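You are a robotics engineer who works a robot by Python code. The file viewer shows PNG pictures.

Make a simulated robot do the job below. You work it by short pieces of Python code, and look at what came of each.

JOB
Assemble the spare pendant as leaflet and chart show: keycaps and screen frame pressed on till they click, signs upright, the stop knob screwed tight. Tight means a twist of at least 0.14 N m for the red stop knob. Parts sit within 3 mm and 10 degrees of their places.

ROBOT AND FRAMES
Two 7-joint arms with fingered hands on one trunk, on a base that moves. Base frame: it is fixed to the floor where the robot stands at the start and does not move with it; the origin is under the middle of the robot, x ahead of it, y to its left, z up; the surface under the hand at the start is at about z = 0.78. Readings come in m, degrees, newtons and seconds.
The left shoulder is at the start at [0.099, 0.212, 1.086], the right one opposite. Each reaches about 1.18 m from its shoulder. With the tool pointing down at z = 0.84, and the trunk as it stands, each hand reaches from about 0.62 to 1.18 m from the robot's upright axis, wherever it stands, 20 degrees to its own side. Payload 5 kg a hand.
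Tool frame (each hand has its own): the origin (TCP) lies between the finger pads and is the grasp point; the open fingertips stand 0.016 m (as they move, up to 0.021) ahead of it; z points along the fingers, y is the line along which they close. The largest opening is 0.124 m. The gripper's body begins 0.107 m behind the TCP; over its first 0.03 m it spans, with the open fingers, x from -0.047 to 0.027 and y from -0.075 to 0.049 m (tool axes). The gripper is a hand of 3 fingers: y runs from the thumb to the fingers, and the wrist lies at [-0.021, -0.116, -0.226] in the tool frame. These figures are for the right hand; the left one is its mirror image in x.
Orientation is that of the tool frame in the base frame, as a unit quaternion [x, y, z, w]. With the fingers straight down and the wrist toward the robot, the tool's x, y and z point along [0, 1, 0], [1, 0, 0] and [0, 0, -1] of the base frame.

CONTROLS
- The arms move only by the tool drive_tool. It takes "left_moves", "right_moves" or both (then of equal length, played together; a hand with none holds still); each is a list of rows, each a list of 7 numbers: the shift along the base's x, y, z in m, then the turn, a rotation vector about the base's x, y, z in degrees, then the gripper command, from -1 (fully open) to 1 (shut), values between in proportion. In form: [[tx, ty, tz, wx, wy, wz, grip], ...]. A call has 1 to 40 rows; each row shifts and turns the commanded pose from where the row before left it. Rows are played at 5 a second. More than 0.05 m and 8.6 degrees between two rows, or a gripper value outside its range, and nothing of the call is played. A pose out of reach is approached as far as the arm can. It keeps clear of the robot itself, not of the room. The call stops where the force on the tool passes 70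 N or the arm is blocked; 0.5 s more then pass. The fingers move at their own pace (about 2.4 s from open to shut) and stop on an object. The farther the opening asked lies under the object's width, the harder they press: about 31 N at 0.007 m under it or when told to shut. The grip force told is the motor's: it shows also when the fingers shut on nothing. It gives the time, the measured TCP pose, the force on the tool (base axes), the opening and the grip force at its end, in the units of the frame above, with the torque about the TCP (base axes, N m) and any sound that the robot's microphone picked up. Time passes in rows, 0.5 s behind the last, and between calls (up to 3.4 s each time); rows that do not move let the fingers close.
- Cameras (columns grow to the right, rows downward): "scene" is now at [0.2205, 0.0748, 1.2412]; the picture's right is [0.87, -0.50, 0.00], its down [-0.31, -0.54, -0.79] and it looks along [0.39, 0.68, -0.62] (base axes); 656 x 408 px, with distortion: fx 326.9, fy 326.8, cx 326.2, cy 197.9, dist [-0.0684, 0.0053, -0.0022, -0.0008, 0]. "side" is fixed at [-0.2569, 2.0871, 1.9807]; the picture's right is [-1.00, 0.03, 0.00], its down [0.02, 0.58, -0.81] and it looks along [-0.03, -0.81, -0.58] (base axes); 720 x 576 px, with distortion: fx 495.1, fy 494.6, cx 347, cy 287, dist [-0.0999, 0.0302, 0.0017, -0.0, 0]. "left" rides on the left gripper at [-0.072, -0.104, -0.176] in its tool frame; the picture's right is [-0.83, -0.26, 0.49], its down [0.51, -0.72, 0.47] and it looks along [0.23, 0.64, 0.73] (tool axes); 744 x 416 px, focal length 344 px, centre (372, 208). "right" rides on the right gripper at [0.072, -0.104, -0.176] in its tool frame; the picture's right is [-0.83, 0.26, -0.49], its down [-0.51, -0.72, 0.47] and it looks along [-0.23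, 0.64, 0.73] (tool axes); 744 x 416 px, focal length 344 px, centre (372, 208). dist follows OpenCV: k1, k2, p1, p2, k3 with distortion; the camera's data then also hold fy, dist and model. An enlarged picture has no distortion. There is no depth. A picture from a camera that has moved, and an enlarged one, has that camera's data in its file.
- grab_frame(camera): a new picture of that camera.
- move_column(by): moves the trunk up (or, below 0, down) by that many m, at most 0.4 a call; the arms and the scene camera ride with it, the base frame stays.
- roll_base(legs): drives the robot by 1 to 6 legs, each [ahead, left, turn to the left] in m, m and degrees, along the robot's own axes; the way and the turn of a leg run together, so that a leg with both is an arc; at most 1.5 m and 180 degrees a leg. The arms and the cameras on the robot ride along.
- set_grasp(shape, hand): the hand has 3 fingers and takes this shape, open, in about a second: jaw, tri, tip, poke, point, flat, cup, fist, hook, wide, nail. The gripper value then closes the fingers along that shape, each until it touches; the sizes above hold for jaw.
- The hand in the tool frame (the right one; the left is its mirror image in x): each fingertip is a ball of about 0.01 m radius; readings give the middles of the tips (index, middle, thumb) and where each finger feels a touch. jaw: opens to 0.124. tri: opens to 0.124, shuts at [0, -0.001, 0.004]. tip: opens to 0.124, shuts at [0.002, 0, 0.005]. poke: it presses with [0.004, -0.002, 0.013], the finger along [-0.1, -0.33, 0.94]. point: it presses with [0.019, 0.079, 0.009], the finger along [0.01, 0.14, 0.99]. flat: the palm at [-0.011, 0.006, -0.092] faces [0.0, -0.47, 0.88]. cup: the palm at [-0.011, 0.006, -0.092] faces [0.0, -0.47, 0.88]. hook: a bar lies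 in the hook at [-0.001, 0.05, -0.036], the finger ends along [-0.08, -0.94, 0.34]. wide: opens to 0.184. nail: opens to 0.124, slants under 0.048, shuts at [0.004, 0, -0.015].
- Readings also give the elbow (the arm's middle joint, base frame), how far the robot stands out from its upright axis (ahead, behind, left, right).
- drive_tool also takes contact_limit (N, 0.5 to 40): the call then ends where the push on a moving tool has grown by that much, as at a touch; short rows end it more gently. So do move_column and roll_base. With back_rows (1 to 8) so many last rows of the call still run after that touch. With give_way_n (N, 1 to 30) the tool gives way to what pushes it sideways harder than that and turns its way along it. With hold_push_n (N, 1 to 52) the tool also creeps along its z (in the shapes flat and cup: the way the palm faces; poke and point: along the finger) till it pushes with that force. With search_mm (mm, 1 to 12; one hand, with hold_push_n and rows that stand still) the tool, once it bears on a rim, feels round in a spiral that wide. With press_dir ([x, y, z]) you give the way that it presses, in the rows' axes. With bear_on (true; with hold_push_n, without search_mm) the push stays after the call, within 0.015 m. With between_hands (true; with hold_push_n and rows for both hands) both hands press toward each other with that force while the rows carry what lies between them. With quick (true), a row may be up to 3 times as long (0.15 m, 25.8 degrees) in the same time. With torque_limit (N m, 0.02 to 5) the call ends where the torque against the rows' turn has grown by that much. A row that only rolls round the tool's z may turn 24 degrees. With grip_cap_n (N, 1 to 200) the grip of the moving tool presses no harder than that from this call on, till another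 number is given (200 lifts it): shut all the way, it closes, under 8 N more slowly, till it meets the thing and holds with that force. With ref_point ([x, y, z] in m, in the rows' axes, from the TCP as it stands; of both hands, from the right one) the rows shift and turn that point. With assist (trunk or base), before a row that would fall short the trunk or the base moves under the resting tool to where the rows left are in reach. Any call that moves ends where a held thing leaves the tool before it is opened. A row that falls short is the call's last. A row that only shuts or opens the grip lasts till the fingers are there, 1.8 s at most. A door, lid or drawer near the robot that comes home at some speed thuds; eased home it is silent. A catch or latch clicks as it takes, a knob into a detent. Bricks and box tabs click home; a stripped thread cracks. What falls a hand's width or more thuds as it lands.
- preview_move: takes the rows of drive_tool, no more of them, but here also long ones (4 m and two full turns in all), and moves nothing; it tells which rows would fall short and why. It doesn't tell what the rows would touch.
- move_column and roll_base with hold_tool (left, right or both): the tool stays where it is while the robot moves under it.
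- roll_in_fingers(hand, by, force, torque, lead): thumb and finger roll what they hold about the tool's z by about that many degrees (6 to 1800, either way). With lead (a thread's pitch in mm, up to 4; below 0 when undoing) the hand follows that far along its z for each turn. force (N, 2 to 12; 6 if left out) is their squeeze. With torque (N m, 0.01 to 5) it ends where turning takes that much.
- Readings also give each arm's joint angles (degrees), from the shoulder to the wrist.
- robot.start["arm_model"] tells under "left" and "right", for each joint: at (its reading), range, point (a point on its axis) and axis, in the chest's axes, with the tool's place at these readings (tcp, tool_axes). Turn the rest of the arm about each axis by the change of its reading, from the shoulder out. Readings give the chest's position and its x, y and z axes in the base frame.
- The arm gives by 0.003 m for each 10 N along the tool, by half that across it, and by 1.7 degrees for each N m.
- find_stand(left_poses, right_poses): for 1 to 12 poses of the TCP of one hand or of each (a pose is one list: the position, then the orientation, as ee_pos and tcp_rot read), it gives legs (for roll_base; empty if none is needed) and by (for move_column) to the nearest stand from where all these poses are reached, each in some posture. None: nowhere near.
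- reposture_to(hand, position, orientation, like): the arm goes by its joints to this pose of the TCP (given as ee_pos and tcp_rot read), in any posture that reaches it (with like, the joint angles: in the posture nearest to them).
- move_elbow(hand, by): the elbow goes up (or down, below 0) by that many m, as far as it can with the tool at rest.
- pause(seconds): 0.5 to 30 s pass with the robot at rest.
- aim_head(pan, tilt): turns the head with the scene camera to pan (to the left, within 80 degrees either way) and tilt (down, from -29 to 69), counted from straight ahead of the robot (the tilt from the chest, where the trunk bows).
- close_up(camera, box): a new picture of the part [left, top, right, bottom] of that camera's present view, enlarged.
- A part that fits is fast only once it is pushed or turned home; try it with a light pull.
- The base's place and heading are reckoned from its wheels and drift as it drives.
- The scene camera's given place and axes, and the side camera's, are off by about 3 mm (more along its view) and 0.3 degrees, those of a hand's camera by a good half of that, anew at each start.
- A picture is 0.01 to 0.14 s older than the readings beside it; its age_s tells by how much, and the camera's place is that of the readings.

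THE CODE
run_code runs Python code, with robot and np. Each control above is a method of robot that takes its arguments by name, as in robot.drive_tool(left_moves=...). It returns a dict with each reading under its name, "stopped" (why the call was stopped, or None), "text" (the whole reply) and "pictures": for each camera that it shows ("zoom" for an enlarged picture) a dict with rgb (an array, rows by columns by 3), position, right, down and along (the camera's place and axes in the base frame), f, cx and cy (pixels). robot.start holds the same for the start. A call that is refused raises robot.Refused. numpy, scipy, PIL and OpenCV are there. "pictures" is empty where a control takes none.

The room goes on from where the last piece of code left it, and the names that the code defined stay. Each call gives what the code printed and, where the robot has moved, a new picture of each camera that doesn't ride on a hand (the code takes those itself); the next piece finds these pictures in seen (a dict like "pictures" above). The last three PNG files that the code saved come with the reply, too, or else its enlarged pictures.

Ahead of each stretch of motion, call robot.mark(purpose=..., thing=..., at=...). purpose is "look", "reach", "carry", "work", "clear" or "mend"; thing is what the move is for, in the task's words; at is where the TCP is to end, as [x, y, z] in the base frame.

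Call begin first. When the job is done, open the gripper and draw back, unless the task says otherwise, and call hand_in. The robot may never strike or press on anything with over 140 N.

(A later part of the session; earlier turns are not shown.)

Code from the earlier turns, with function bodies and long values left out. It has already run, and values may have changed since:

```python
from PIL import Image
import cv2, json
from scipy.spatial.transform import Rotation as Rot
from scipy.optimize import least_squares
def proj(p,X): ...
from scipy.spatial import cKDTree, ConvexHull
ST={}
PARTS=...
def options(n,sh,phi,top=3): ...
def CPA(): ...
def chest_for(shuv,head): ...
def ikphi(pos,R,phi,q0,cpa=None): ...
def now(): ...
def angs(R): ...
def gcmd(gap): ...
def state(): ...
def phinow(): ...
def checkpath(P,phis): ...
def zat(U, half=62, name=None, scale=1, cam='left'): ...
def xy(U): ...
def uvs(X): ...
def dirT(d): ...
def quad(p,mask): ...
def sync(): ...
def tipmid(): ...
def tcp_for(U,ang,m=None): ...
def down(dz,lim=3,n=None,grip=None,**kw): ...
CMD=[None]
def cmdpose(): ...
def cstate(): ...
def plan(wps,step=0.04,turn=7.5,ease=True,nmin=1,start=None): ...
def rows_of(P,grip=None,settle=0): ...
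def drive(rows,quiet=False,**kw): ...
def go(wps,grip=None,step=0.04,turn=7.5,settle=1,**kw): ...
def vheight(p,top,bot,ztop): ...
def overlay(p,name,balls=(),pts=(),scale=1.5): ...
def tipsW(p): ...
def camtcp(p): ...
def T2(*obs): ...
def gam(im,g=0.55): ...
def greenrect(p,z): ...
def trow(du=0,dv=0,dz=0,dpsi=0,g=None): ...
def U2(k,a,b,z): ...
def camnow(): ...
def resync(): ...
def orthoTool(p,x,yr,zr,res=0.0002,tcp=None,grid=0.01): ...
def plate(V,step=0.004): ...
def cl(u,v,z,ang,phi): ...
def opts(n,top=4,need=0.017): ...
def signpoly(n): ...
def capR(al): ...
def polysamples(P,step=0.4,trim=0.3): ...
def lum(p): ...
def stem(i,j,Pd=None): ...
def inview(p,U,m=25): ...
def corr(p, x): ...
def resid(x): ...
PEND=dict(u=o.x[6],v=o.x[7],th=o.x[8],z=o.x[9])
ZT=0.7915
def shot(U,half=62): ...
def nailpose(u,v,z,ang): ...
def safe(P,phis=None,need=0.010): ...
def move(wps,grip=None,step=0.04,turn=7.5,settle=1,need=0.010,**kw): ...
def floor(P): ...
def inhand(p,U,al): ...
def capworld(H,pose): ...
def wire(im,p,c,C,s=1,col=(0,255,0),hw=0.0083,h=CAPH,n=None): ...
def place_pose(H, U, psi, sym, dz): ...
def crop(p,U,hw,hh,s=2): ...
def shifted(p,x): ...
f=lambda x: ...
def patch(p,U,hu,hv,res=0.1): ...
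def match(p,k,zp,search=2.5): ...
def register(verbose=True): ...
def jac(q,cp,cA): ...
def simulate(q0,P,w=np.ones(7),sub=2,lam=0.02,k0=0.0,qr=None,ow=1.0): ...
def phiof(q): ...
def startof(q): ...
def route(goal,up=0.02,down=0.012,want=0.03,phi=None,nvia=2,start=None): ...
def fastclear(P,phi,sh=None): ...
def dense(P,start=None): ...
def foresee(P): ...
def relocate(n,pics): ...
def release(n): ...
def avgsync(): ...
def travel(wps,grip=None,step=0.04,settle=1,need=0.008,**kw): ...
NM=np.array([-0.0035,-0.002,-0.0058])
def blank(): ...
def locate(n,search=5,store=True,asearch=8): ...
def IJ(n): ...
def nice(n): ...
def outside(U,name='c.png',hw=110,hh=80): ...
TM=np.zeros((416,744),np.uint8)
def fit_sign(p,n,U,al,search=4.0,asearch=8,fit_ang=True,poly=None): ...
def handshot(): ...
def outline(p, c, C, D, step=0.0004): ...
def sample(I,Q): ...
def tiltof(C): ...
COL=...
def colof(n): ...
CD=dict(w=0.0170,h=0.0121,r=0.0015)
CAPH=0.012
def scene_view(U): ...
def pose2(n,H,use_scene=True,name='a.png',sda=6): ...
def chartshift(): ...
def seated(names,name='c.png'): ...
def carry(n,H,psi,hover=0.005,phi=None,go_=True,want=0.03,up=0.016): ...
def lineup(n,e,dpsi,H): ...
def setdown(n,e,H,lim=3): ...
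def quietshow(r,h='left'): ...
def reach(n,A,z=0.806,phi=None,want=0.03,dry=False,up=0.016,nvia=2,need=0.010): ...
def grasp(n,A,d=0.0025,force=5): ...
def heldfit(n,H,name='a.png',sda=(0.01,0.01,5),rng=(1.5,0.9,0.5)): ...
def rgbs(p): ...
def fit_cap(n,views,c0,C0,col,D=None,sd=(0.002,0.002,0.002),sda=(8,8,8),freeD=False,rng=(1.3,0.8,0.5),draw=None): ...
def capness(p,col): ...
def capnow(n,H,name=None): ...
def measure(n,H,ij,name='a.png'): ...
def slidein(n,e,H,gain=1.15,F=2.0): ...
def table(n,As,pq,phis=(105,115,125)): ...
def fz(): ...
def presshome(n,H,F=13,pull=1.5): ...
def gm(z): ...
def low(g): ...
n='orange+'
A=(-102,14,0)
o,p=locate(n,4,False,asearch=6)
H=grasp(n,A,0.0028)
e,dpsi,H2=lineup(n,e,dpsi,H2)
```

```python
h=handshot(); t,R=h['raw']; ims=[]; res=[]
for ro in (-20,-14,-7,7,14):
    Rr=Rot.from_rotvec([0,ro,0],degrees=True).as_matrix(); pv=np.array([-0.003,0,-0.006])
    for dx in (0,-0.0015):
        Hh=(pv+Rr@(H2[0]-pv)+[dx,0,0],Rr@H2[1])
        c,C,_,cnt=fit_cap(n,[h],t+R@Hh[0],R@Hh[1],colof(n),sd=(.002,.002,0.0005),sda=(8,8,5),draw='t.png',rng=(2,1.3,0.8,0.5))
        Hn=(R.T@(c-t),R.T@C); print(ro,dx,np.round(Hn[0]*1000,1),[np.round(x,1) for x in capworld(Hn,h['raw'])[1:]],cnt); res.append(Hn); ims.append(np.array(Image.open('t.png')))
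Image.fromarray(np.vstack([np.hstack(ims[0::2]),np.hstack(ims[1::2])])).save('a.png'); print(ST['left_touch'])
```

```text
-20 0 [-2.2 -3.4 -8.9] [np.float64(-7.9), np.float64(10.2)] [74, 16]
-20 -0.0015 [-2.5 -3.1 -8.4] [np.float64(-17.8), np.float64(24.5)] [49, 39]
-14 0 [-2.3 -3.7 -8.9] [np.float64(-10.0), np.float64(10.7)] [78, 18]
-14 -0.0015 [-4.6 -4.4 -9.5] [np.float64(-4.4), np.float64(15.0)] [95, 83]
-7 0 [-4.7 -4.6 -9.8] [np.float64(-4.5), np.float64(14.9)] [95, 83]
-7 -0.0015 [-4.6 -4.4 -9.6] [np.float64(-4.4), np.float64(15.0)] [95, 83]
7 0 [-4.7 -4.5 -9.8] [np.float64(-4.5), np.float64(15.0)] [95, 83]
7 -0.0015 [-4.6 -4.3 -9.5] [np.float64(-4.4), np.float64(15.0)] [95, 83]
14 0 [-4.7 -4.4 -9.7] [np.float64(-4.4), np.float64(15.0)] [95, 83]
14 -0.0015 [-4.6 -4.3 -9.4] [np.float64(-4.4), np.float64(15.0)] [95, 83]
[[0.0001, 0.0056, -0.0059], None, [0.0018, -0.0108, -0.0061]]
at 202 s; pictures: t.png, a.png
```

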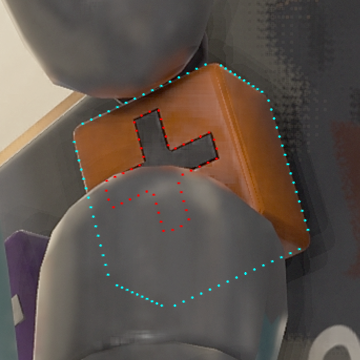

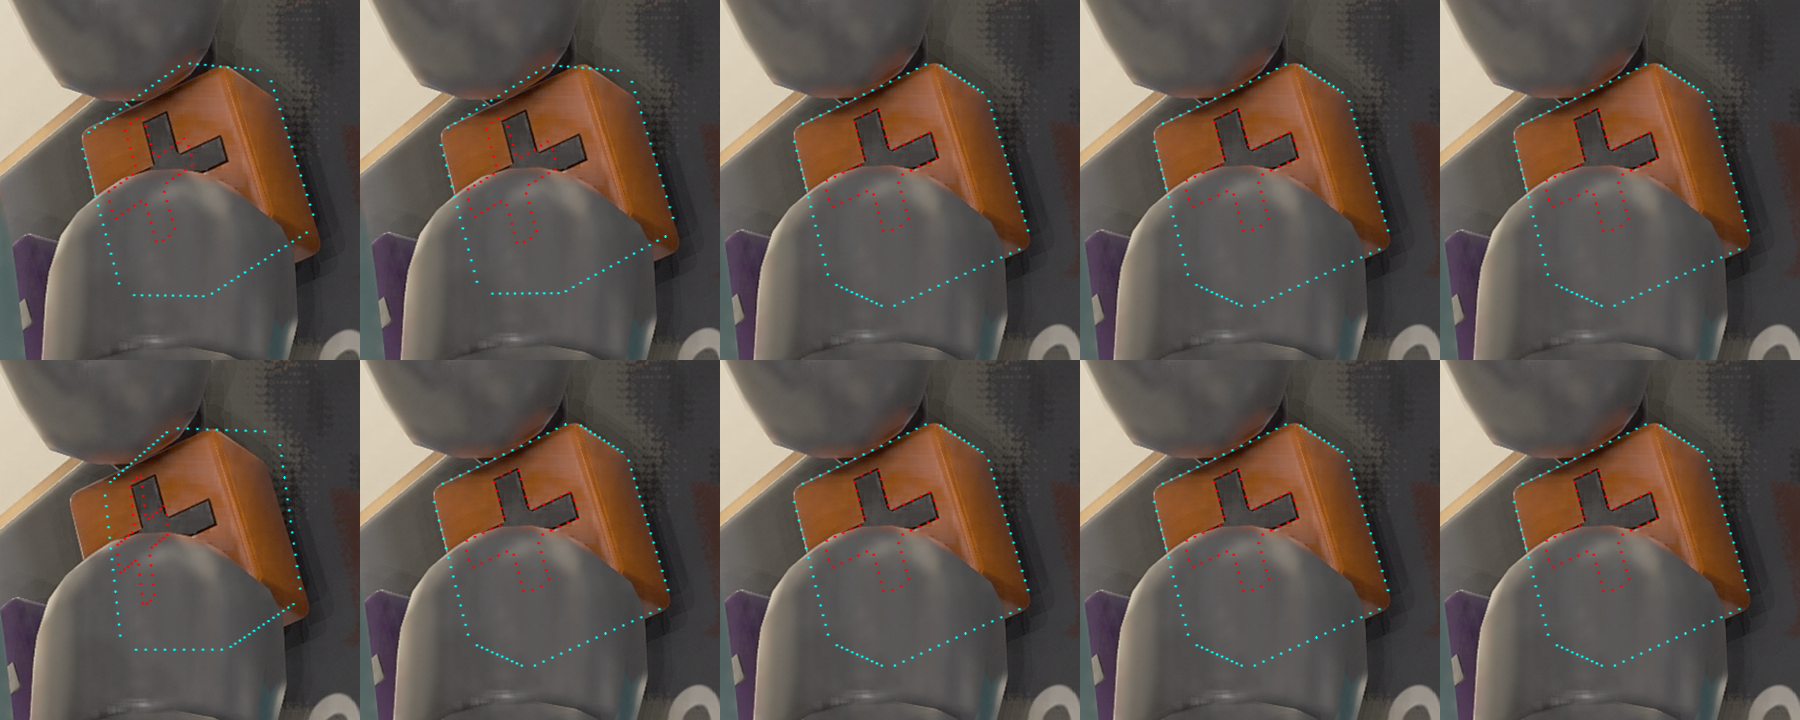

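```python
def heldfit(n,H,name='a.png',sda=(4,4,5),rng=(1.5,0.9,0.5),multi=True):
    h=handshot(); t,R=h['raw']; cand=[H]
    if multi:
        nz=H[1][:,2]; ro=np.degrees(np.arctan2(nz[0],-nz[2]))   # lean of the cap's top about the pinch line
        if abs(ro)>4:
            for fr in (0.5,1.0):
                Rr=Rot.from_rotvec([0,ro*fr,0],degrees=True).as_matrix(); pv=np.array([H[0][0],0,-0.002]); c=pv+Rr@(H[0]-pv); c[2]=H[0][2]; cand.append((c,Rr@H[1]))
    best=None
    for Hh in cand:
        c,C,_,cnt=fit_cap(n,[h],t+R@Hh[0],R@Hh[1],colof(n),sd=(.002,.002,1e-5),sda=sda,draw='t.png' if name else None,rng=rng)
        sc=cnt[0]+0.5*cnt[1]
        if best is None or sc>best[0]+2: best=(sc,(R.T@(c-t),R.T@C),cnt,np.array(Image.open('t.png')) if name else None)
    if name: Image.fromarray(best[3]).save(name)
    import os
    if os.path.exists('t.png'): os.remove('t.png')
    return best[1],h,best[2]
def capnow(n,H,name=None):
    H2,h,cnt=heldfit(n,H,name,rng=(1.3,0.8,0.45)); U,al,tilt=capworld(H2,h['raw'])
    print('cap',np.round([U[0]*1000,U[1]*1000,U[2]*1000,al],1),'tilt %.1f'%tilt,'crept',np.round((H2[0]-H[0])*1000,1),cnt,end=' ')
    return U,al,H2,h
Ht,h,cnt=heldfit(n,H); print(np.round(Ht[0]*1000,1),cnt,capworld(Ht,h['raw']))
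H2=(res[5][0]+np.array([0.0002,0.0005,0.0005]),res[5][1])
H2,h,cnt=heldfit(n,H2); print(np.round(H2[0]*1000,1),cnt,capworld(H2,h['raw']))
goal=place_pose(H2,stem(*IJ(n)),-90,90,CAPH+0.003); print(np.round(goal,4),np.round(cstate(),4))
P=plan([goal],0.01); foresee(P)
```

```text
[-4.6 -4.3 -9.4] [94, 84] (array([0.5367, 0.2019, 0.8358]), np.float64(-4.390327612874806), np.float64(14.814245579497975))
[-4.4 -4.1 -9.1] [94, 83] (array([0.5369, 0.2017, 0.8355]), np.float64(-4.353919016864817), np.float64(15.001115592256248))
[  0.5432   0.1961   0.8277 -85.8537  -0.1931   5.546 ] [  0.544    0.1956   0.8286 -90.6382  13.952    0.2376]
rows 4 phi now 107 sim [108 112] clear mm [40 39 36 36] min 36 q end [ 103   44 -126  118   75  -27  -10]
at 202 s; pictures: a.png
```

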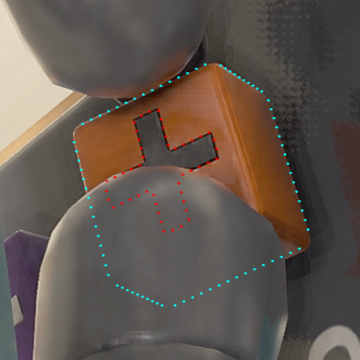

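```python
U,al,_=capworld(H2,h['raw']); d,k=register(False); e=stem(*IJ(n))+d-U
s=cstate(); capc=uvs(CMD[0][0]+CMD[0][1]@H2[0])
goal=place_pose(H2,capc+[e[0],e[1],e[2]],-90,90,CAPH+0.003); goal[5]-=1.0; goal=tcp_for(capc+[e[0],e[1],e[2]+CAPH+0.003],goal[3:],H2[0]); print(np.round(goal,4))
robot.mark(purpose='carry',thing=nice(n),at=[float(x) for x in xy(goal[:3])])
drive(rows_of(plan([goal],0.01),None,2))
e,dpsi,H2=measure(n,H2,IJ(n))
```

```text
[  0.5445   0.1954   0.8278 -85.8537  -0.1931   4.546 ]
t 203.8  [0.5442 0.197  0.8268] F [-0.   0.3  0.8] gap 0.0091 gf 5.6
   angs [-86.   -0.4   4.6] err [-0.3  1.7 -1. ] q [100, 45, -123, 118, 76, -27, -13] phi 110 [0.056, 0.04, 0.235]
cap [538.6 199.8 835.6   0.2] tilt 1.4 crept [-0.   0.1 -0. ] [89, 83] marks 7 | to stem mm [  0.35   0.63 -13.16] turn 0.1
at 204 s; pictures: scene, side, a.png
```

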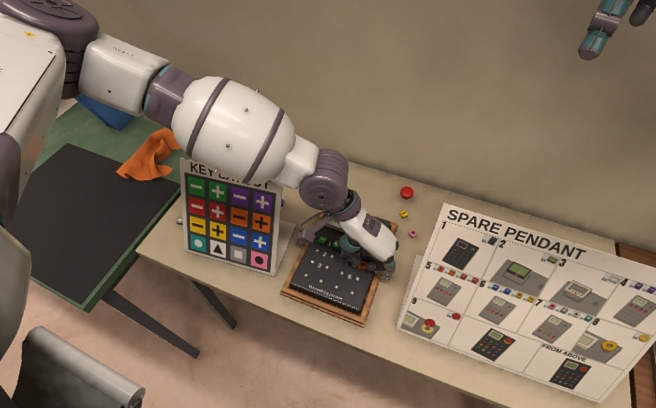

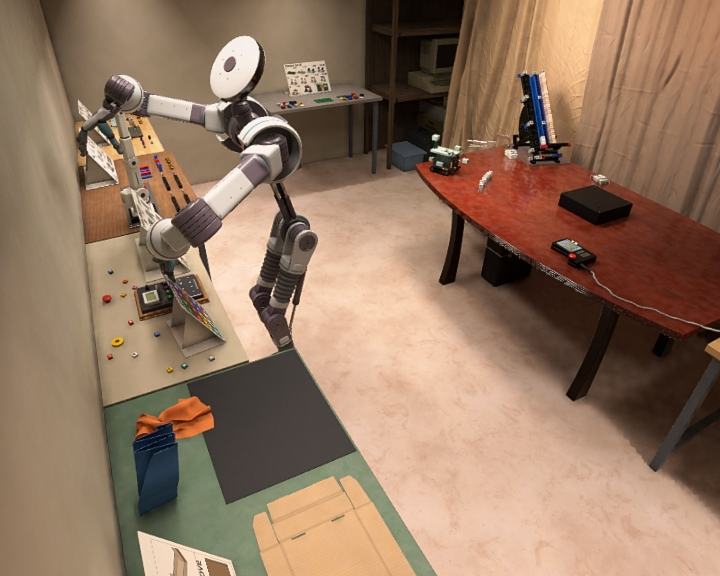

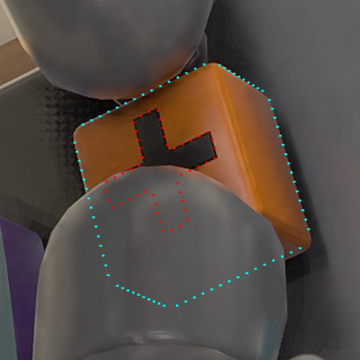

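```python
robot.mark(purpose='work',thing=nice(n),at=[float(x) for x in xy(state()[:3]+[0,0,-0.006])])
e,dpsi,H2=setdown(n,e*[0.7,0.3,1],H2)
```

```text
t 205.8 stopped in row 7 (left hand): the force on the tool changed  [0.544  0.1978 0.8237] F [-0.5 -0.1  0.7] gap 0.0092 gf 5.2
cap [538.6 199.5 831.2   0.2] tilt 1.0 crept [-0.   0.3 -0. ] [92, 79] marks 7 | to stem mm [ 0.34  0.14 -9.83] turn 0.1
at 206 s; pictures: scene, side, a.png
```

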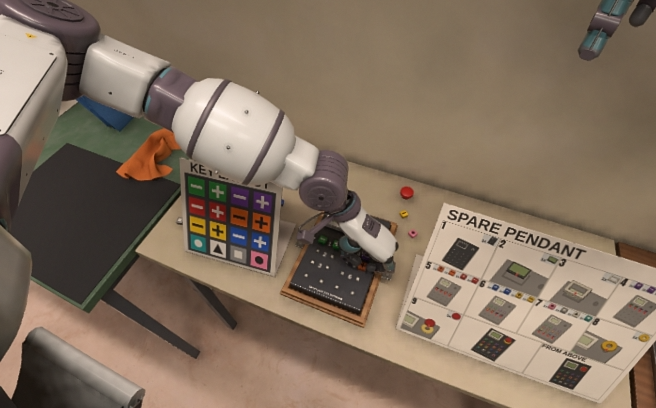

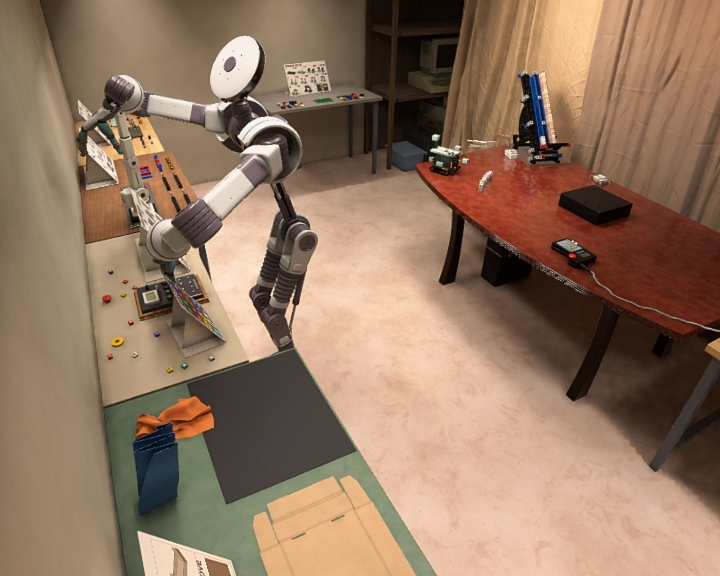

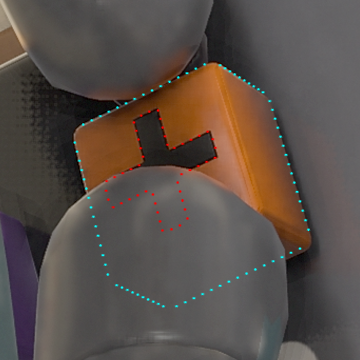

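```python
ok=presshome(n,H2); print(ok)
if ok: e,dpsi,H3=measure(n,H2,IJ(n))
```

```text
t 207.0  [0.5437 0.1962 0.8202] F [0.5 2.  9.4] gap 0.011 gf 8.4 heard: snap
  centre of push (tool x,y mm) [-3.2  1. ]
t 207.9  [0.5451 0.1958 0.8211] F [-0.8  0.2  1.1] gap 0.0083 gf 5.0
  f 12.7 -> 1.1 after 5.7 mm; next 1.3 mm
t 208.6  [0.5453 0.1961 0.8212] F [-0.2  0.3 -3. ] gap 0.0087 gf 5.2
  pull [-0.33, 0.14, -2.98]
True
cap [539.8 199.1 830.5  -0.4] tilt 1.0 crept [-0.4 -0.1  0. ] [85, 81] marks 8 | to stem mm [ 0.17 -0.13 -8.24] turn 0.7
at 209 s; pictures: scene, side, a.png
```

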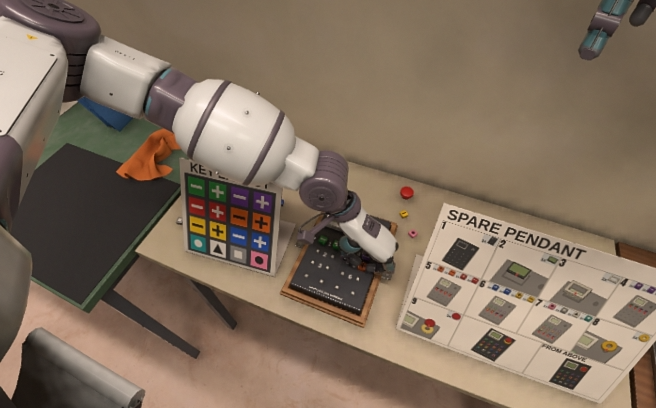

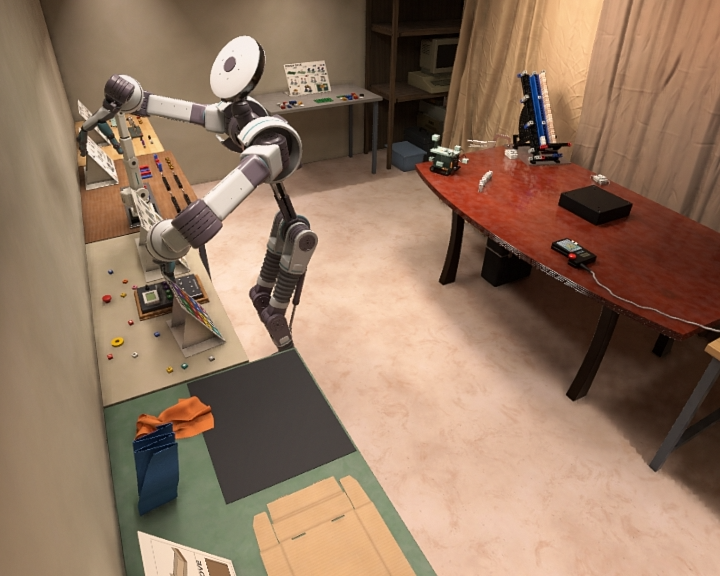

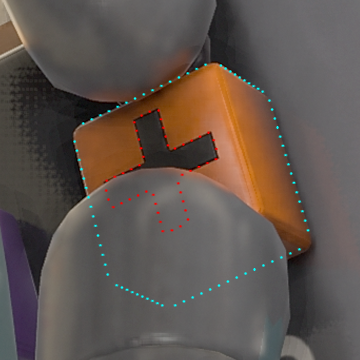

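```python
release(nice(n))
n='orange-'
table(n,[(-122.5,r_,p_) for r_ in(0,4,8) for p_ in(0,-4)],[0])
table(n,[(-32.5,r_,p_) for r_ in(-4,0) for p_ in(0,5)],[-90])
w=reach(n,(-122.5,5,-2),phi=105,dry=True,nvia=2)
```

```text
orange- [-122.0, 0.0, 0.0] [8, 10, 12] place {0: [106, 106]}
orange- [-122.0, 0.0, -4.0] [2, 4, 7] place {0: [101, 101]}
orange- [-122.0, 4.0, 0.0] [21, 23, 25] place {0: [108, 108]}
orange- [-122.0, 4.0, -4.0] [15, 17, 19] place {0: [103, 103]}
orange- [-122.0, 8.0, 0.0] [34, 36, 39] place {0: [111, 111]}
orange- [-122.0, 8.0, -4.0] [27, 30, 32] place {0: [106, 106]}
orange- [-32.0, -4.0, 0.0] [7, 7, 7] place {-90: [1, 0]}
orange- [-32.0, -4.0, 5.0] [14, 14, 14] place {-90: [24, 24]}
orange- [-32.0, 0.0, 0.0] [4, 4, 4] place {-90: [2, 2]}
orange- [-32.0, 0.0, 5.0] [3, 5, 9] place {-90: [25, 25]}
[[0.617, 0.164, 0.869, -96.853, 0.981, 2.363], [0.673, 0.091, 0.861, -107.503, 3.488, 0.182]]
rows 9 phi now 110 sim [109 108 104  98  96] clear mm [38 30 30 41 37 30 41 18 19] min 18 q end [  88   20 -103   73  121  -54  -89]
at 210 s; pictures: scene, side
```

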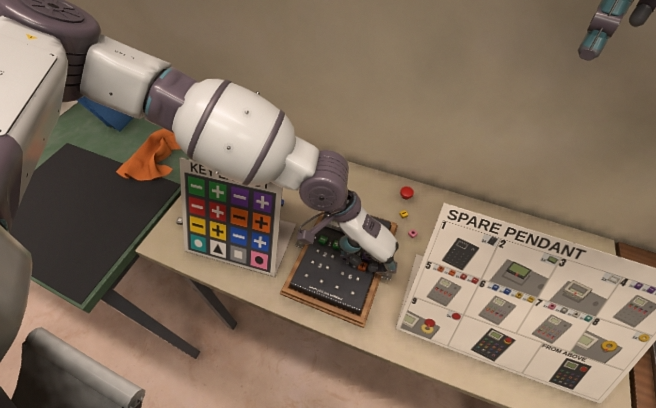

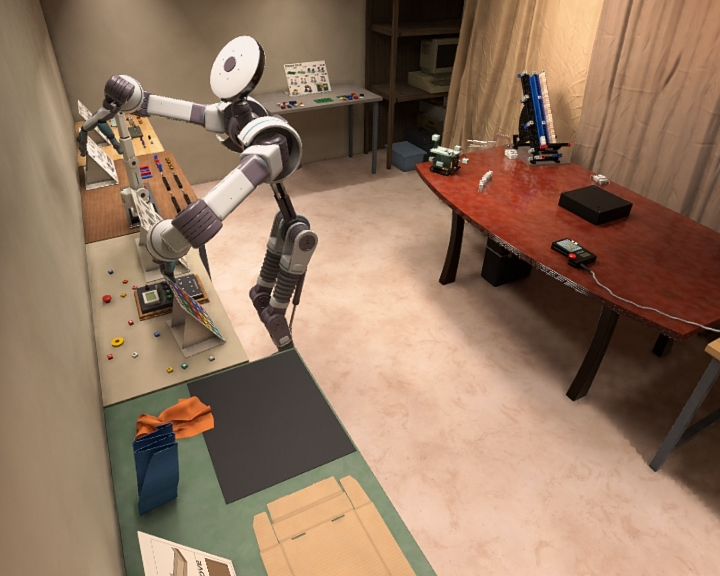

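```python
print([j['range'] for j in robot.start['arm_model']['left']['joints']] if 'joints' in robot.start['arm_model']['left'] else robot.start['arm_model']['left'].keys())
A=(-122.5,9,0)
r=reach(n,A,phi=105,nvia=2)
o,p=locate(n,4,False,asearch=6); Image.fromarray(gam(p['rgb'],0.7)).save('a.png')
seated(['orange+'])
```

```text
dict_keys(['at', 'range', 'point', 'axis', 'slides', 'tcp', 'tool_axes'])
[[0.615, 0.167, 0.868, -97.253, 2.212, 3.03], [0.671, 0.099, 0.862, -109.346, 5.782, 1.515]]
rows 9 phi now 110 sim [109 108 104  99  97] clear mm [38 30 30 39 39 29 39 34 35] min 29 q end [  89   22 -104   77  118  -49  -88]
t 212.6  [0.7241 0.0415 0.802 ] F [ 0.2 -0.2 -0.5] gap 0.0234 gf 0.1
   angs [-122.3    8.7   -0. ] err [-1.7 -1.2  1.2] q [88, 21, -103, 77, 117, -49, -87] phi 96 [0.085, 0.042, 0.03]
orange- [723.5  48.5  52.5] score [0.55 0.5 ]
  seated orange+ [ 0.45 -0.18] deg -0.1 score 0.97
at 213 s; pictures: scene, side, a.png, c.png
```

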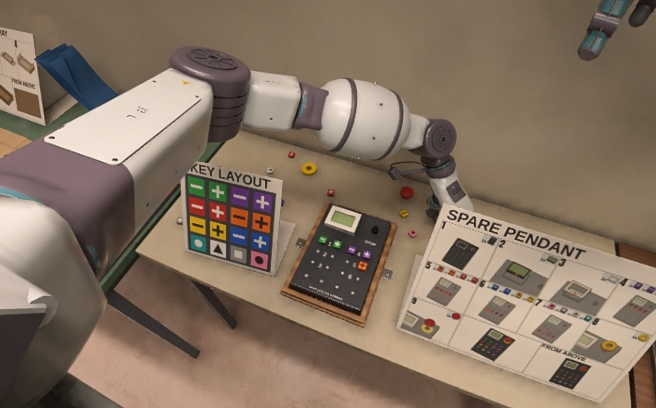

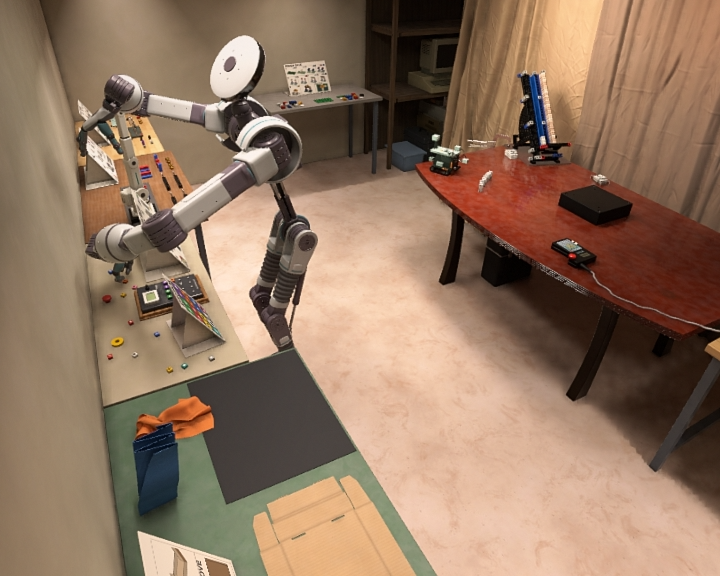

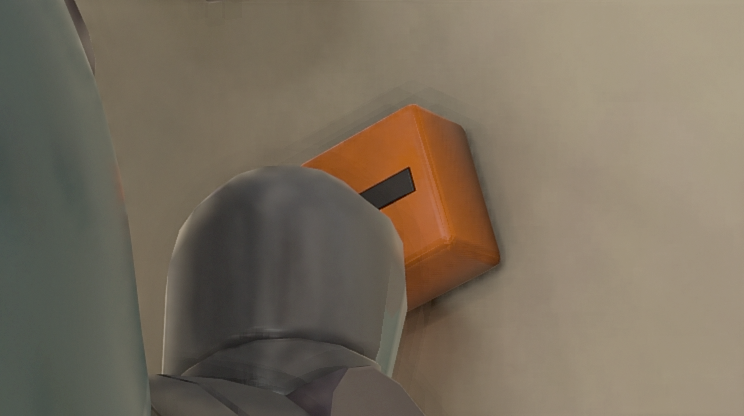

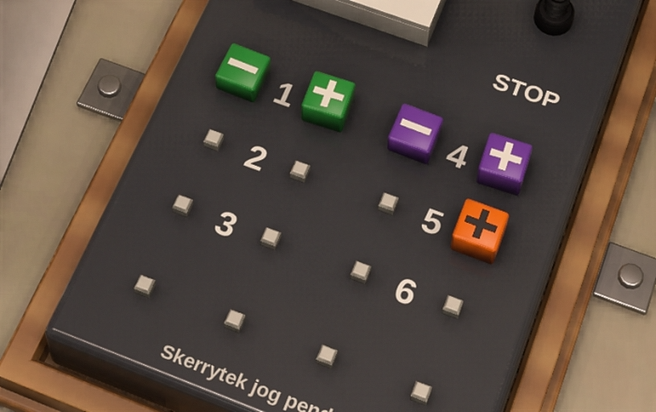

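```python
def grasp(n,A,d=0.0025,force=5):
    u,v,al,sym=PARTS[n]; A=list(A)
    o,p=locate(n,4,False,asearch=6); t,R=p['raw']; s=avgsync(); off=uvs(CMD[0][0])-uvs(t)
    if o[3]>0.4: cap=xy([o[0],o[1],ZT]); ry=cap-p['position']; cap=uvs(p['position']+ry*(ZT-off[2]-p['position'][2])/ry[2]); u,v=cap[0]+off[0],cap[1]+off[1]; al=o[2]
    A[0]+=(al+5-A[0]+45)%90-45
    w=np.array(nailpose(u,v,ZT-d-0.0004,A)); w1=w.copy(); w1[2]+=0.010
    P=plan([w1,w] if s[2]>w1[2]+0.012 else [w],step=0.012); c=fastclear(P,phinow()).min(); assert c>0.006,c
    r=drive(rows_of(P,None,2),quiet=True); zs=[]; PARTS[n]=(u,v,al,sym)
    for it in range(2):
        o,p=locate(n,3,False,asearch=4); t,R=p['raw']; zs+=[uvs(t)[2],state()[2]]; dz=np.mean(zs)-uvs(t)[2]
        cap=xy([o[0],o[1],ZT]); ry=cap-p['position']; cap=p['position']+ry*(ZT-dz-p['position'][2])/ry[2]
        e=uvs(cap)-uvs(t+R@NM)-[0,0,d]; ex=(R.T@dirT(e)); print('  off mm',np.round(e*1000,1),'tool',np.round(ex*1000,1))
        if it or (abs(ex[0])<0.0024 and abs(ex[1])<0.003 and -0.0011<e[2]<0.0015): break
        r=drive([trow(*(e*0.8)),trow()],quiet=True); zs=[z+e[2]*0.8 for z in zs]
    r=drive([trow(g=1.0)],grip_cap_n=force,quiet=True)
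    t,R=camnow(); zs+=[uvs(t)[2],state()[2]]; zc=ZT-(np.mean(zs)-uvs(t)[2])
    U0=uvs(t+R@(p['raw'][1].T@(cap-p['raw'][0])*[1,0,1]+[0,-0.003,0])); U0[2]=zc
    H,h0,cnt=heldfit(n,(R.T@(xy(U0)-t),R.T@capR(o[2])),sda=(1.5,1.5,5),rng=(2,1.3,0.8,0.5),multi=False)
    print('  held',np.round(H[0]*1000,1),[np.round(x,1) for x in capworld(H,h0['raw'])[1:]],cnt,'z samples',np.round(np.array(zs)*1000,1))
    assert 0.005<r['left_finger_gap']<0.014
    avgsync(); return H
def mouthof(H): return H[0]-H[1][:,2]*CAPH
def measure(n,H,ij,name='a.png'):
    d,k=register(False); U,al,H2,h=capnow(n,H,name); t,R=h['raw']
    U=uvs(t+R@mouthof(H2))+[0,0,CAPH]; nz=H2[1][:,2]
    e=stem(*ij)+d-U; dpsi=(PEND['th']-al+45)%90-45; print('marks',k,'| mouth to stem mm',np.round(e*1000,2),'turn',round(dpsi,1),'level at',np.round(angs(capR(al)@H2[1].T)[1:],1))
    return e,dpsi,H2
def carry(n,H,psi,roll=None,pitch=None,hover=0.006,phi=None,go_=True,want=0.03,up=0.016,nvia=2):
    ij=IJ(n); goal=place_pose(H,stem(*ij),psi,PARTS[n][3],CAPH+hover); a=goal[3:]
    if roll is not None: a[1]=roll
    if pitch is not None: a[2]=pitch
    goal=tcp_for(stem(*ij)+[0,0,hover],a,np.array([H[0][0],-0.003,H[0][2]+CAPH]))
    wps=route(goal,up=up,down=0.016,phi=phi,want=want,nvia=nvia); print(np.round(wps,3)[1:-2].tolist(),np.round(goal,4))
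    if not go_: foresee(plan(wps,0.035)); return wps
    robot.mark(purpose='carry',thing=nice(n),at=[float(x) for x in xy(goal[:3])])
    r=travel(wps,step=0.035,settle=2)
    return measure(n,H,ij)
def lineup(n,e,dpsi,H,roll=None,pitch=None,gap=0.002):
    robot.mark(purpose='work',thing=nice(n),at=[float(x) for x in xy(stem(*IJ(n)))])
    assert np.hypot(e[0],e[1])<0.008 and abs(dpsi)<10
    s=cstate(); a=np.array(s[3:]); m=mouthof(H); M=uvs(CMD[0][0]+CMD[0][1]@m) if CMD[0] is not None else uvs(now()[0]+now()[1]@m)
    lev=angs(capR(PEND['th'])@H[1].T)
    if roll is None: roll=lev[1] if abs(lev[1]-a[1])>3 else a[1]
    b=np.array([a[0]+dpsi,roll,a[2] if pitch is None else pitch])
    if np.hypot(e[0],e[1])>0.001 or np.abs(b-a).max()>2.5:
        goal=tcp_for(M+[e[0],e[1],min(0,e[2]+CAPH+gap)],b,m); P=plan([goal],0.02); assert fastclear(P,phinow()).min()>0.008
        drive(rows_of(P,None,2),quiet=True); e,dpsi,H=measure(n,H,IJ(n))
    return e,dpsi,H
H=grasp(n,A,0.0024)
w=carry(n,H,0,roll=2,pitch=-3,phi=100,go_=False)
```

```text
orange- [723.5  48.5  52.6] score [0.54 0.5 ]
t 213.5  [0.7293 0.0468 0.784 ] F [ 0.1 -0.   0.4] gap 0.0234 gf 0.1
orange- [724.6  49.4  52.9] score [0.99 1.  ]
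  off mm [-1.5 -0.4  0.6] tool [-1.   1.1 -0.7]
t 215.0  [0.7294 0.0468 0.7842] F [-0.   0.3  0.2] gap 0.0092 gf 5.0
  held [-3.7 -3.1 -8.7] [np.float64(48.5), np.float64(3.7)] [98, 46] z samples [782.7 784.  783.  784.2]
[[0.666, 0.11, 0.865, -78.988, 6.874, -0.914], [0.603, 0.175, 0.865, -34.36, 4.432, -1.957]] [ 0.5406  0.2389  0.8317  9.7598  2.     -3.    ]
rows 21 phi now 95 sim [ 96  99 106 111 102  95  91  88  85  82  81] clear mm [ 33  47  45  46  45  47  50  45  42  41  43  48  54  61  70  79  90  96  90  93 101] min 33 q end [ 67  48 -95 133   8 -92  99]
at 215 s; pictures: scene, side, a.png
```

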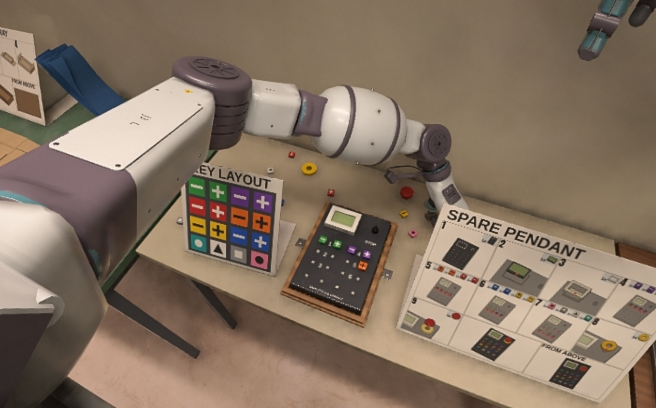

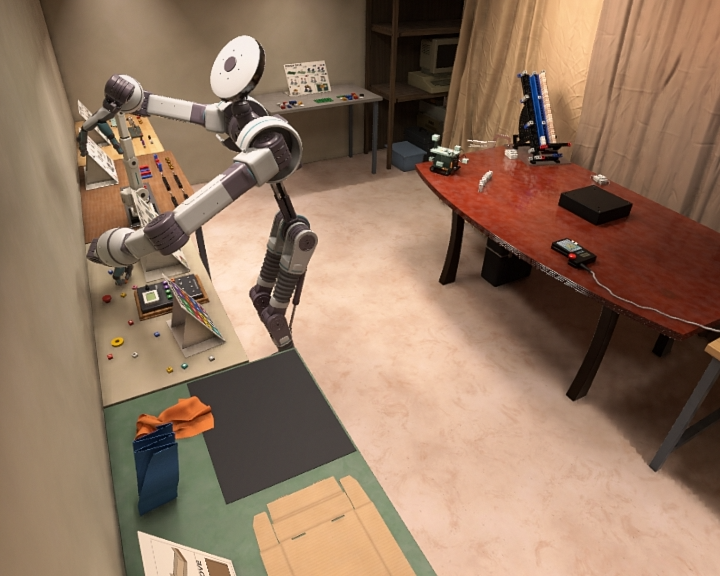

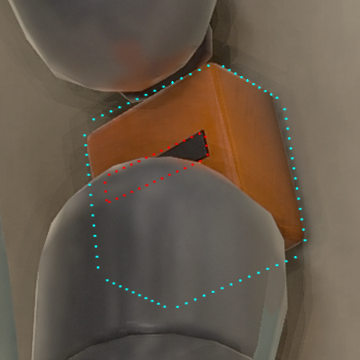

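```python
print(robot.start['arm_model']['left']['range'])
H,h0,cnt=heldfit(n,H,sda=(8,8,8),rng=(2,1.3,0.8,0.5)); print(np.round(H[0]*1000,1),capworld(H,h0['raw']),cnt,angs(capR(0)@H[1].T),ST['left_touch'])
w=carry(n,H,0,roll=3,pitch=-3,phi=100,go_=False)
```

```text
[[-66.0, 170.0], [-23.0, 147.0], [-147.0, 147.0], [2.0, 144.0], [-164.0, 164.0], [-115.0, 115.0], [-172.0, 172.0]]
[-3.7 -3.  -8.7] (array([0.7263, 0.0505, 0.791 ]), np.float64(48.70973331542442), np.float64(5.163778492120477)) [95, 48] [-170.4616    5.9887   -3.8519] [[-0.0001, 0.0072, -0.0062], None, [0.0011, -0.0102, -0.0061]]
[[0.666, 0.11, 0.865, -79.02, 7.207, -0.914], [0.603, 0.175, 0.865, -34.363, 5.098, -1.957]] [ 0.5406  0.2389  0.8318  9.7597  3.     -3.    ]
rows 21 phi now 95 sim [ 96  99 106 111 102  95  91  88  85  82  81] clear mm [ 33  47  45  46  45  47  50  44  41  40  42  47  52  60  68  78  88  97  91  95 102] min 33 q end [ 67  47 -95 133   9 -93  98]
at 215 s; pictures: a.png
```

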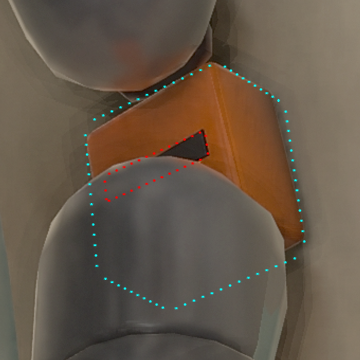

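```python
t,R=camnow(); H=(np.array([-0.0036,-0.0035,-0.0087]),R.T@capR(52.7))
e,dpsi,H2=carry(n,H,0,roll=3,pitch=-3,phi=100)
```

```text
[[0.666, 0.11, 0.865, -80.763, 7.206, -0.914], [0.603, 0.175, 0.865, -37.462, 5.096, -1.957]] [ 0.5409  0.2386  0.8318  5.1359  3.     -3.    ]
rows 20 phi now 95 sim [ 96 100 106 111 101  95  91  88  85  82] clear mm [ 33  46  45  45  45  47  48  43  40  41  45  50  57  65  74  85  97  90  92 100] min 33 q end [ 67  49 -96 133   8 -89  95]
t 219.6  [0.5375 0.2391 0.8318] F [ 0.  -0.2 -0.7] gap 0.0092 gf 5.5
   angs [ 5.   3.1 -3. ] err [-3.4  0.5  0. ] q [66, 49, -94, 133, 7, -89, 94] phi 81 [0.104, 0.122, 0.258]
cap [ 533.5  235.2  840.5 -177. ] tilt 6.6 crept [-0.5 -1.1 -0.1] [81, 30] marks 8 | mouth to stem mm [  5.18   0.23 -18.7 ] turn -2.8 level at [5.6 3. ]
at 220 s; pictures: scene, side, a.png
```

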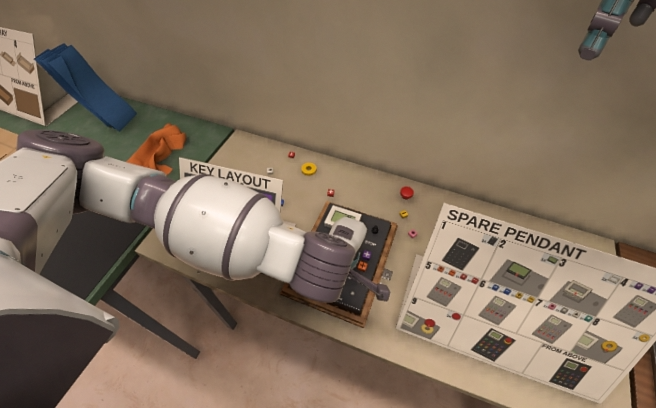

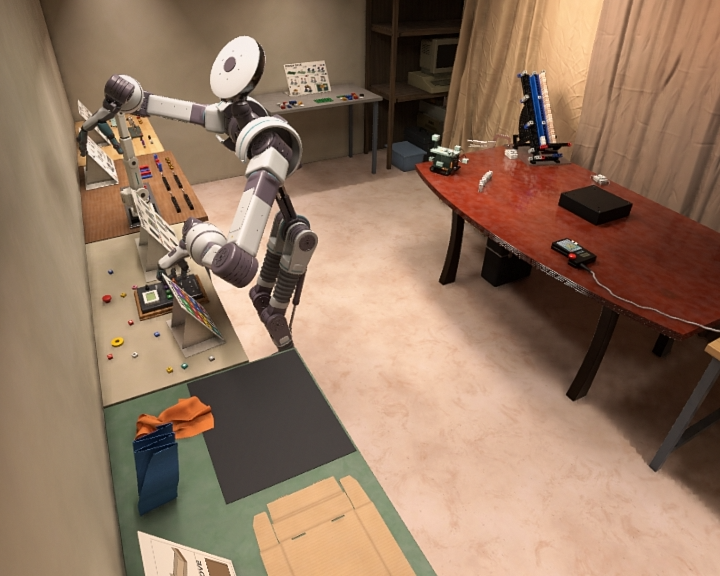

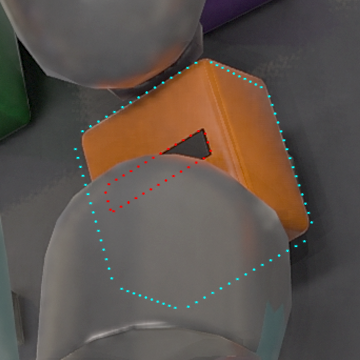

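```python
print(COL)
h=handshot(); im=gam(h['rgb'],0.7); im2=im.copy(); im2[TM>0]=(im2[TM>0]*0.6).astype(np.uint8)
I=capness(h,colof(n)); 
Image.fromarray(np.hstack([im2[:,200:560],np.repeat(np.clip(I*400,0,255).astype(np.uint8)[:,200:560,None],3,2)])).resize((1440,832),Image.LANCZOS).save('a.png')
```

```text
{'purple': (95, 45, 125), 'green': (35, 120, 50), 'orange': (200, 90, 25), 'red': (160, 35, 35), 'blue': (35, 70, 150), 'yellow': (190, 145, 15), 'pink': (215, 100, 130), 'teal': (25, 125, 120)}
at 220 s; pictures: a.png
```

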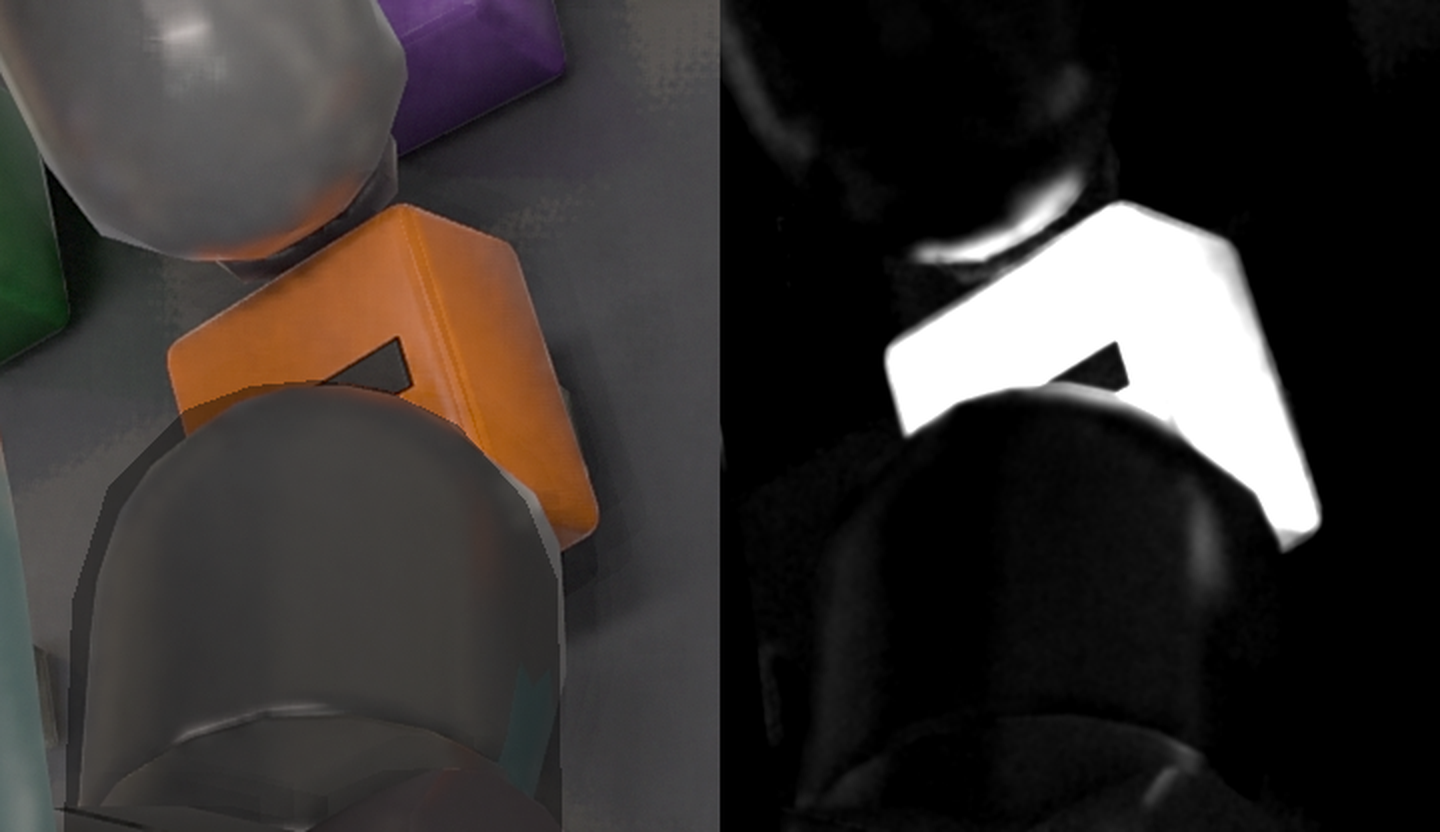

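```python
from scipy import ndimage as ndi
def capcontour(h,n,c):
    I=capness(h,colof(n)); M=ndi.binary_opening(I>0.3,iterations=3); lab,k=ndi.label(M)
    s_=h['f']/((c-h['position'])@h['along']); q=proj(h,c); yy,xx=np.mgrid[:M.shape[0],:M.shape[1]]; near=np.hypot(xx-q[0]-0.004*s_,yy-q[1])<0.012*s_
    M=lab==1+np.argmax([(near&(lab==i+1)).sum() for i in range(k)]); M=ndi.binary_dilation(M,iterations=3)&(I>0.3)
    big=cv2.resize(np.where(ndi.binary_dilation(M,iterations=2),I,0).astype(np.float32),None,fx=3,fy=3,interpolation=cv2.INTER_LINEAR)>0.3
    cs,_=cv2.findContours(big.astype(np.uint8),cv2.RETR_EXTERNAL,cv2.CHAIN_APPROX_NONE); E=(max(cs,key=len)[::9,0].astype(float)+0.5)/3
    hull=cv2.convexHull(E.astype(np.float32)); dh=np.array([cv2.pointPolygonTest(hull,tuple(map(float,x)),True) for x in E])
    ok=(dh<2.0)&(sample(ndi.binary_dilation(TM>0,iterations=6).astype(float),E)<0.01); return E[ok]
def polydist(Pq,E):
    a=Pq; b=np.roll(Pq,-1,0); d=b-a; w=E[:,None]-a[None]; t=np.clip((w*d).sum(2)/(d*d).sum(1),0,1); r=w-t[...,None]*d; D=np.linalg.norm(r,axis=2).min(1)
    cr=d[None,:,0]*w[...,1]-d[None,:,1]*w[...,0]; ins=(cr>0).all(1)|(cr<0).all(1); return np.where(ins,-D,D)
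def contourfit(n,H,h=None,sz=1e-5,sda=(10,10,10),name='a.png'):
    h=h or handshot(); t,R=h['raw']; E=capcontour(h,n,t+R@H[0]); r=CD['r']; a=CD['w']/2-r
    K=np.array([[x*a,y*a,z] for x in(-1,1) for y in(-1,1) for z in(-r,-CD['h']+r)])
    def pose(x): return H[0]+x[:3],Rot.from_rotvec(x[3:]).as_matrix()@H[1]
    def res(x):
        c,C=pose(x); X=t+(c+K@C.T)@R.T; q=proj(h,X); s_=h['f']/((X.mean(0)-h['position'])@h['along']); return polydist(q[ConvexHull(q).vertices],E)/s_-r
    f=lambda x,sg:np.r_[np.sign(e:=res(x))*np.sqrt(np.log1p((e/sg)**2))*0.4,x[:3]/[0.003,0.003,sz],x[3:]/np.radians(sda)]
    x=np.zeros(6)
    for sg in(0.001,0.0003,0.00012): x=least_squares(f,x,args=(sg,),x_scale=[1e-3]*3+[0.1]*3).x
    c,C=pose(x); e=res(x)
    if name:
        cw=t+R@c; Cw=R@C; q=proj(h,cw-Cw[:,2]*0.004); s_=h['f']/((cw-h['position'])@h['along']); k=360/(0.034*s_); Mx=np.array([[k,0,180-k*(q[0]-.5)],[0,k,180-k*(q[1]-.5)]]); im=gam(cv2.warpAffine(h['rgb'],Mx,(360,360),flags=cv2.INTER_CUBIC),0.65)
        S,N=outline(h,cw,Cw,CD,0.001); sp=polysamples(signpoly(n),0.9)[0]; sp=np.c_[sp/1000,np.zeros(len(sp))]
        for Q,cl_ in ((E[::3],(255,255,0)),(proj(h,cw+S@Cw.T)+N*r*s_,(0,255,255)),(proj(h,cw+sp@Cw.T),(255,0,0))):
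            for a_ in (Q-q)*k+180: cv2.circle(im,(int(a_[0]*16),int(a_[1]*16)),10,cl_,-1,cv2.LINE_AA,4)
        Image.fromarray(im).resize((540,540),Image.LANCZOS).save(name)
    return (c,C),h,(len(E),round(float(np.median(np.abs(e)))*1000,2),round(float(np.percentile(np.abs(e),90))*1000,2))
for sz in (1e-5,0.003):
    Hc,h,q=contourfit(n,H2,h,sz=sz); print(np.round(Hc[0]*1000,1),capworld(Hc,h['raw']),q,np.round(angs(capR(0)@Hc[1].T),1),np.round(mouthof(Hc)*1000,1))
print(ST['left_touch'],np.round(mouthof(H2)*1000,1))
```

```text
[-4.2 -3.8 -8.8] (array([0.5343, 0.2352, 0.8405]), np.float64(-174.12170575306322), np.float64(1.745475173183286)) (114, 0.05, 0.61) [179.2   4.2  -4.3] [-5.1 -4.7  3.1]
[-2.7 -1.  -4.4] (array([0.5371, 0.2372, 0.8364]), np.float64(-174.69356185080866), np.float64(1.7256987192384026)) (114, 0.05, 0.39) [179.7   4.6  -2.4] [-3.6 -1.6  7.6]
[[-0.0002, 0.0058, -0.0061], None, [0.0025, -0.0105, -0.0048]] [-5.3 -4.   3.1]
at 220 s; pictures: a.png
```

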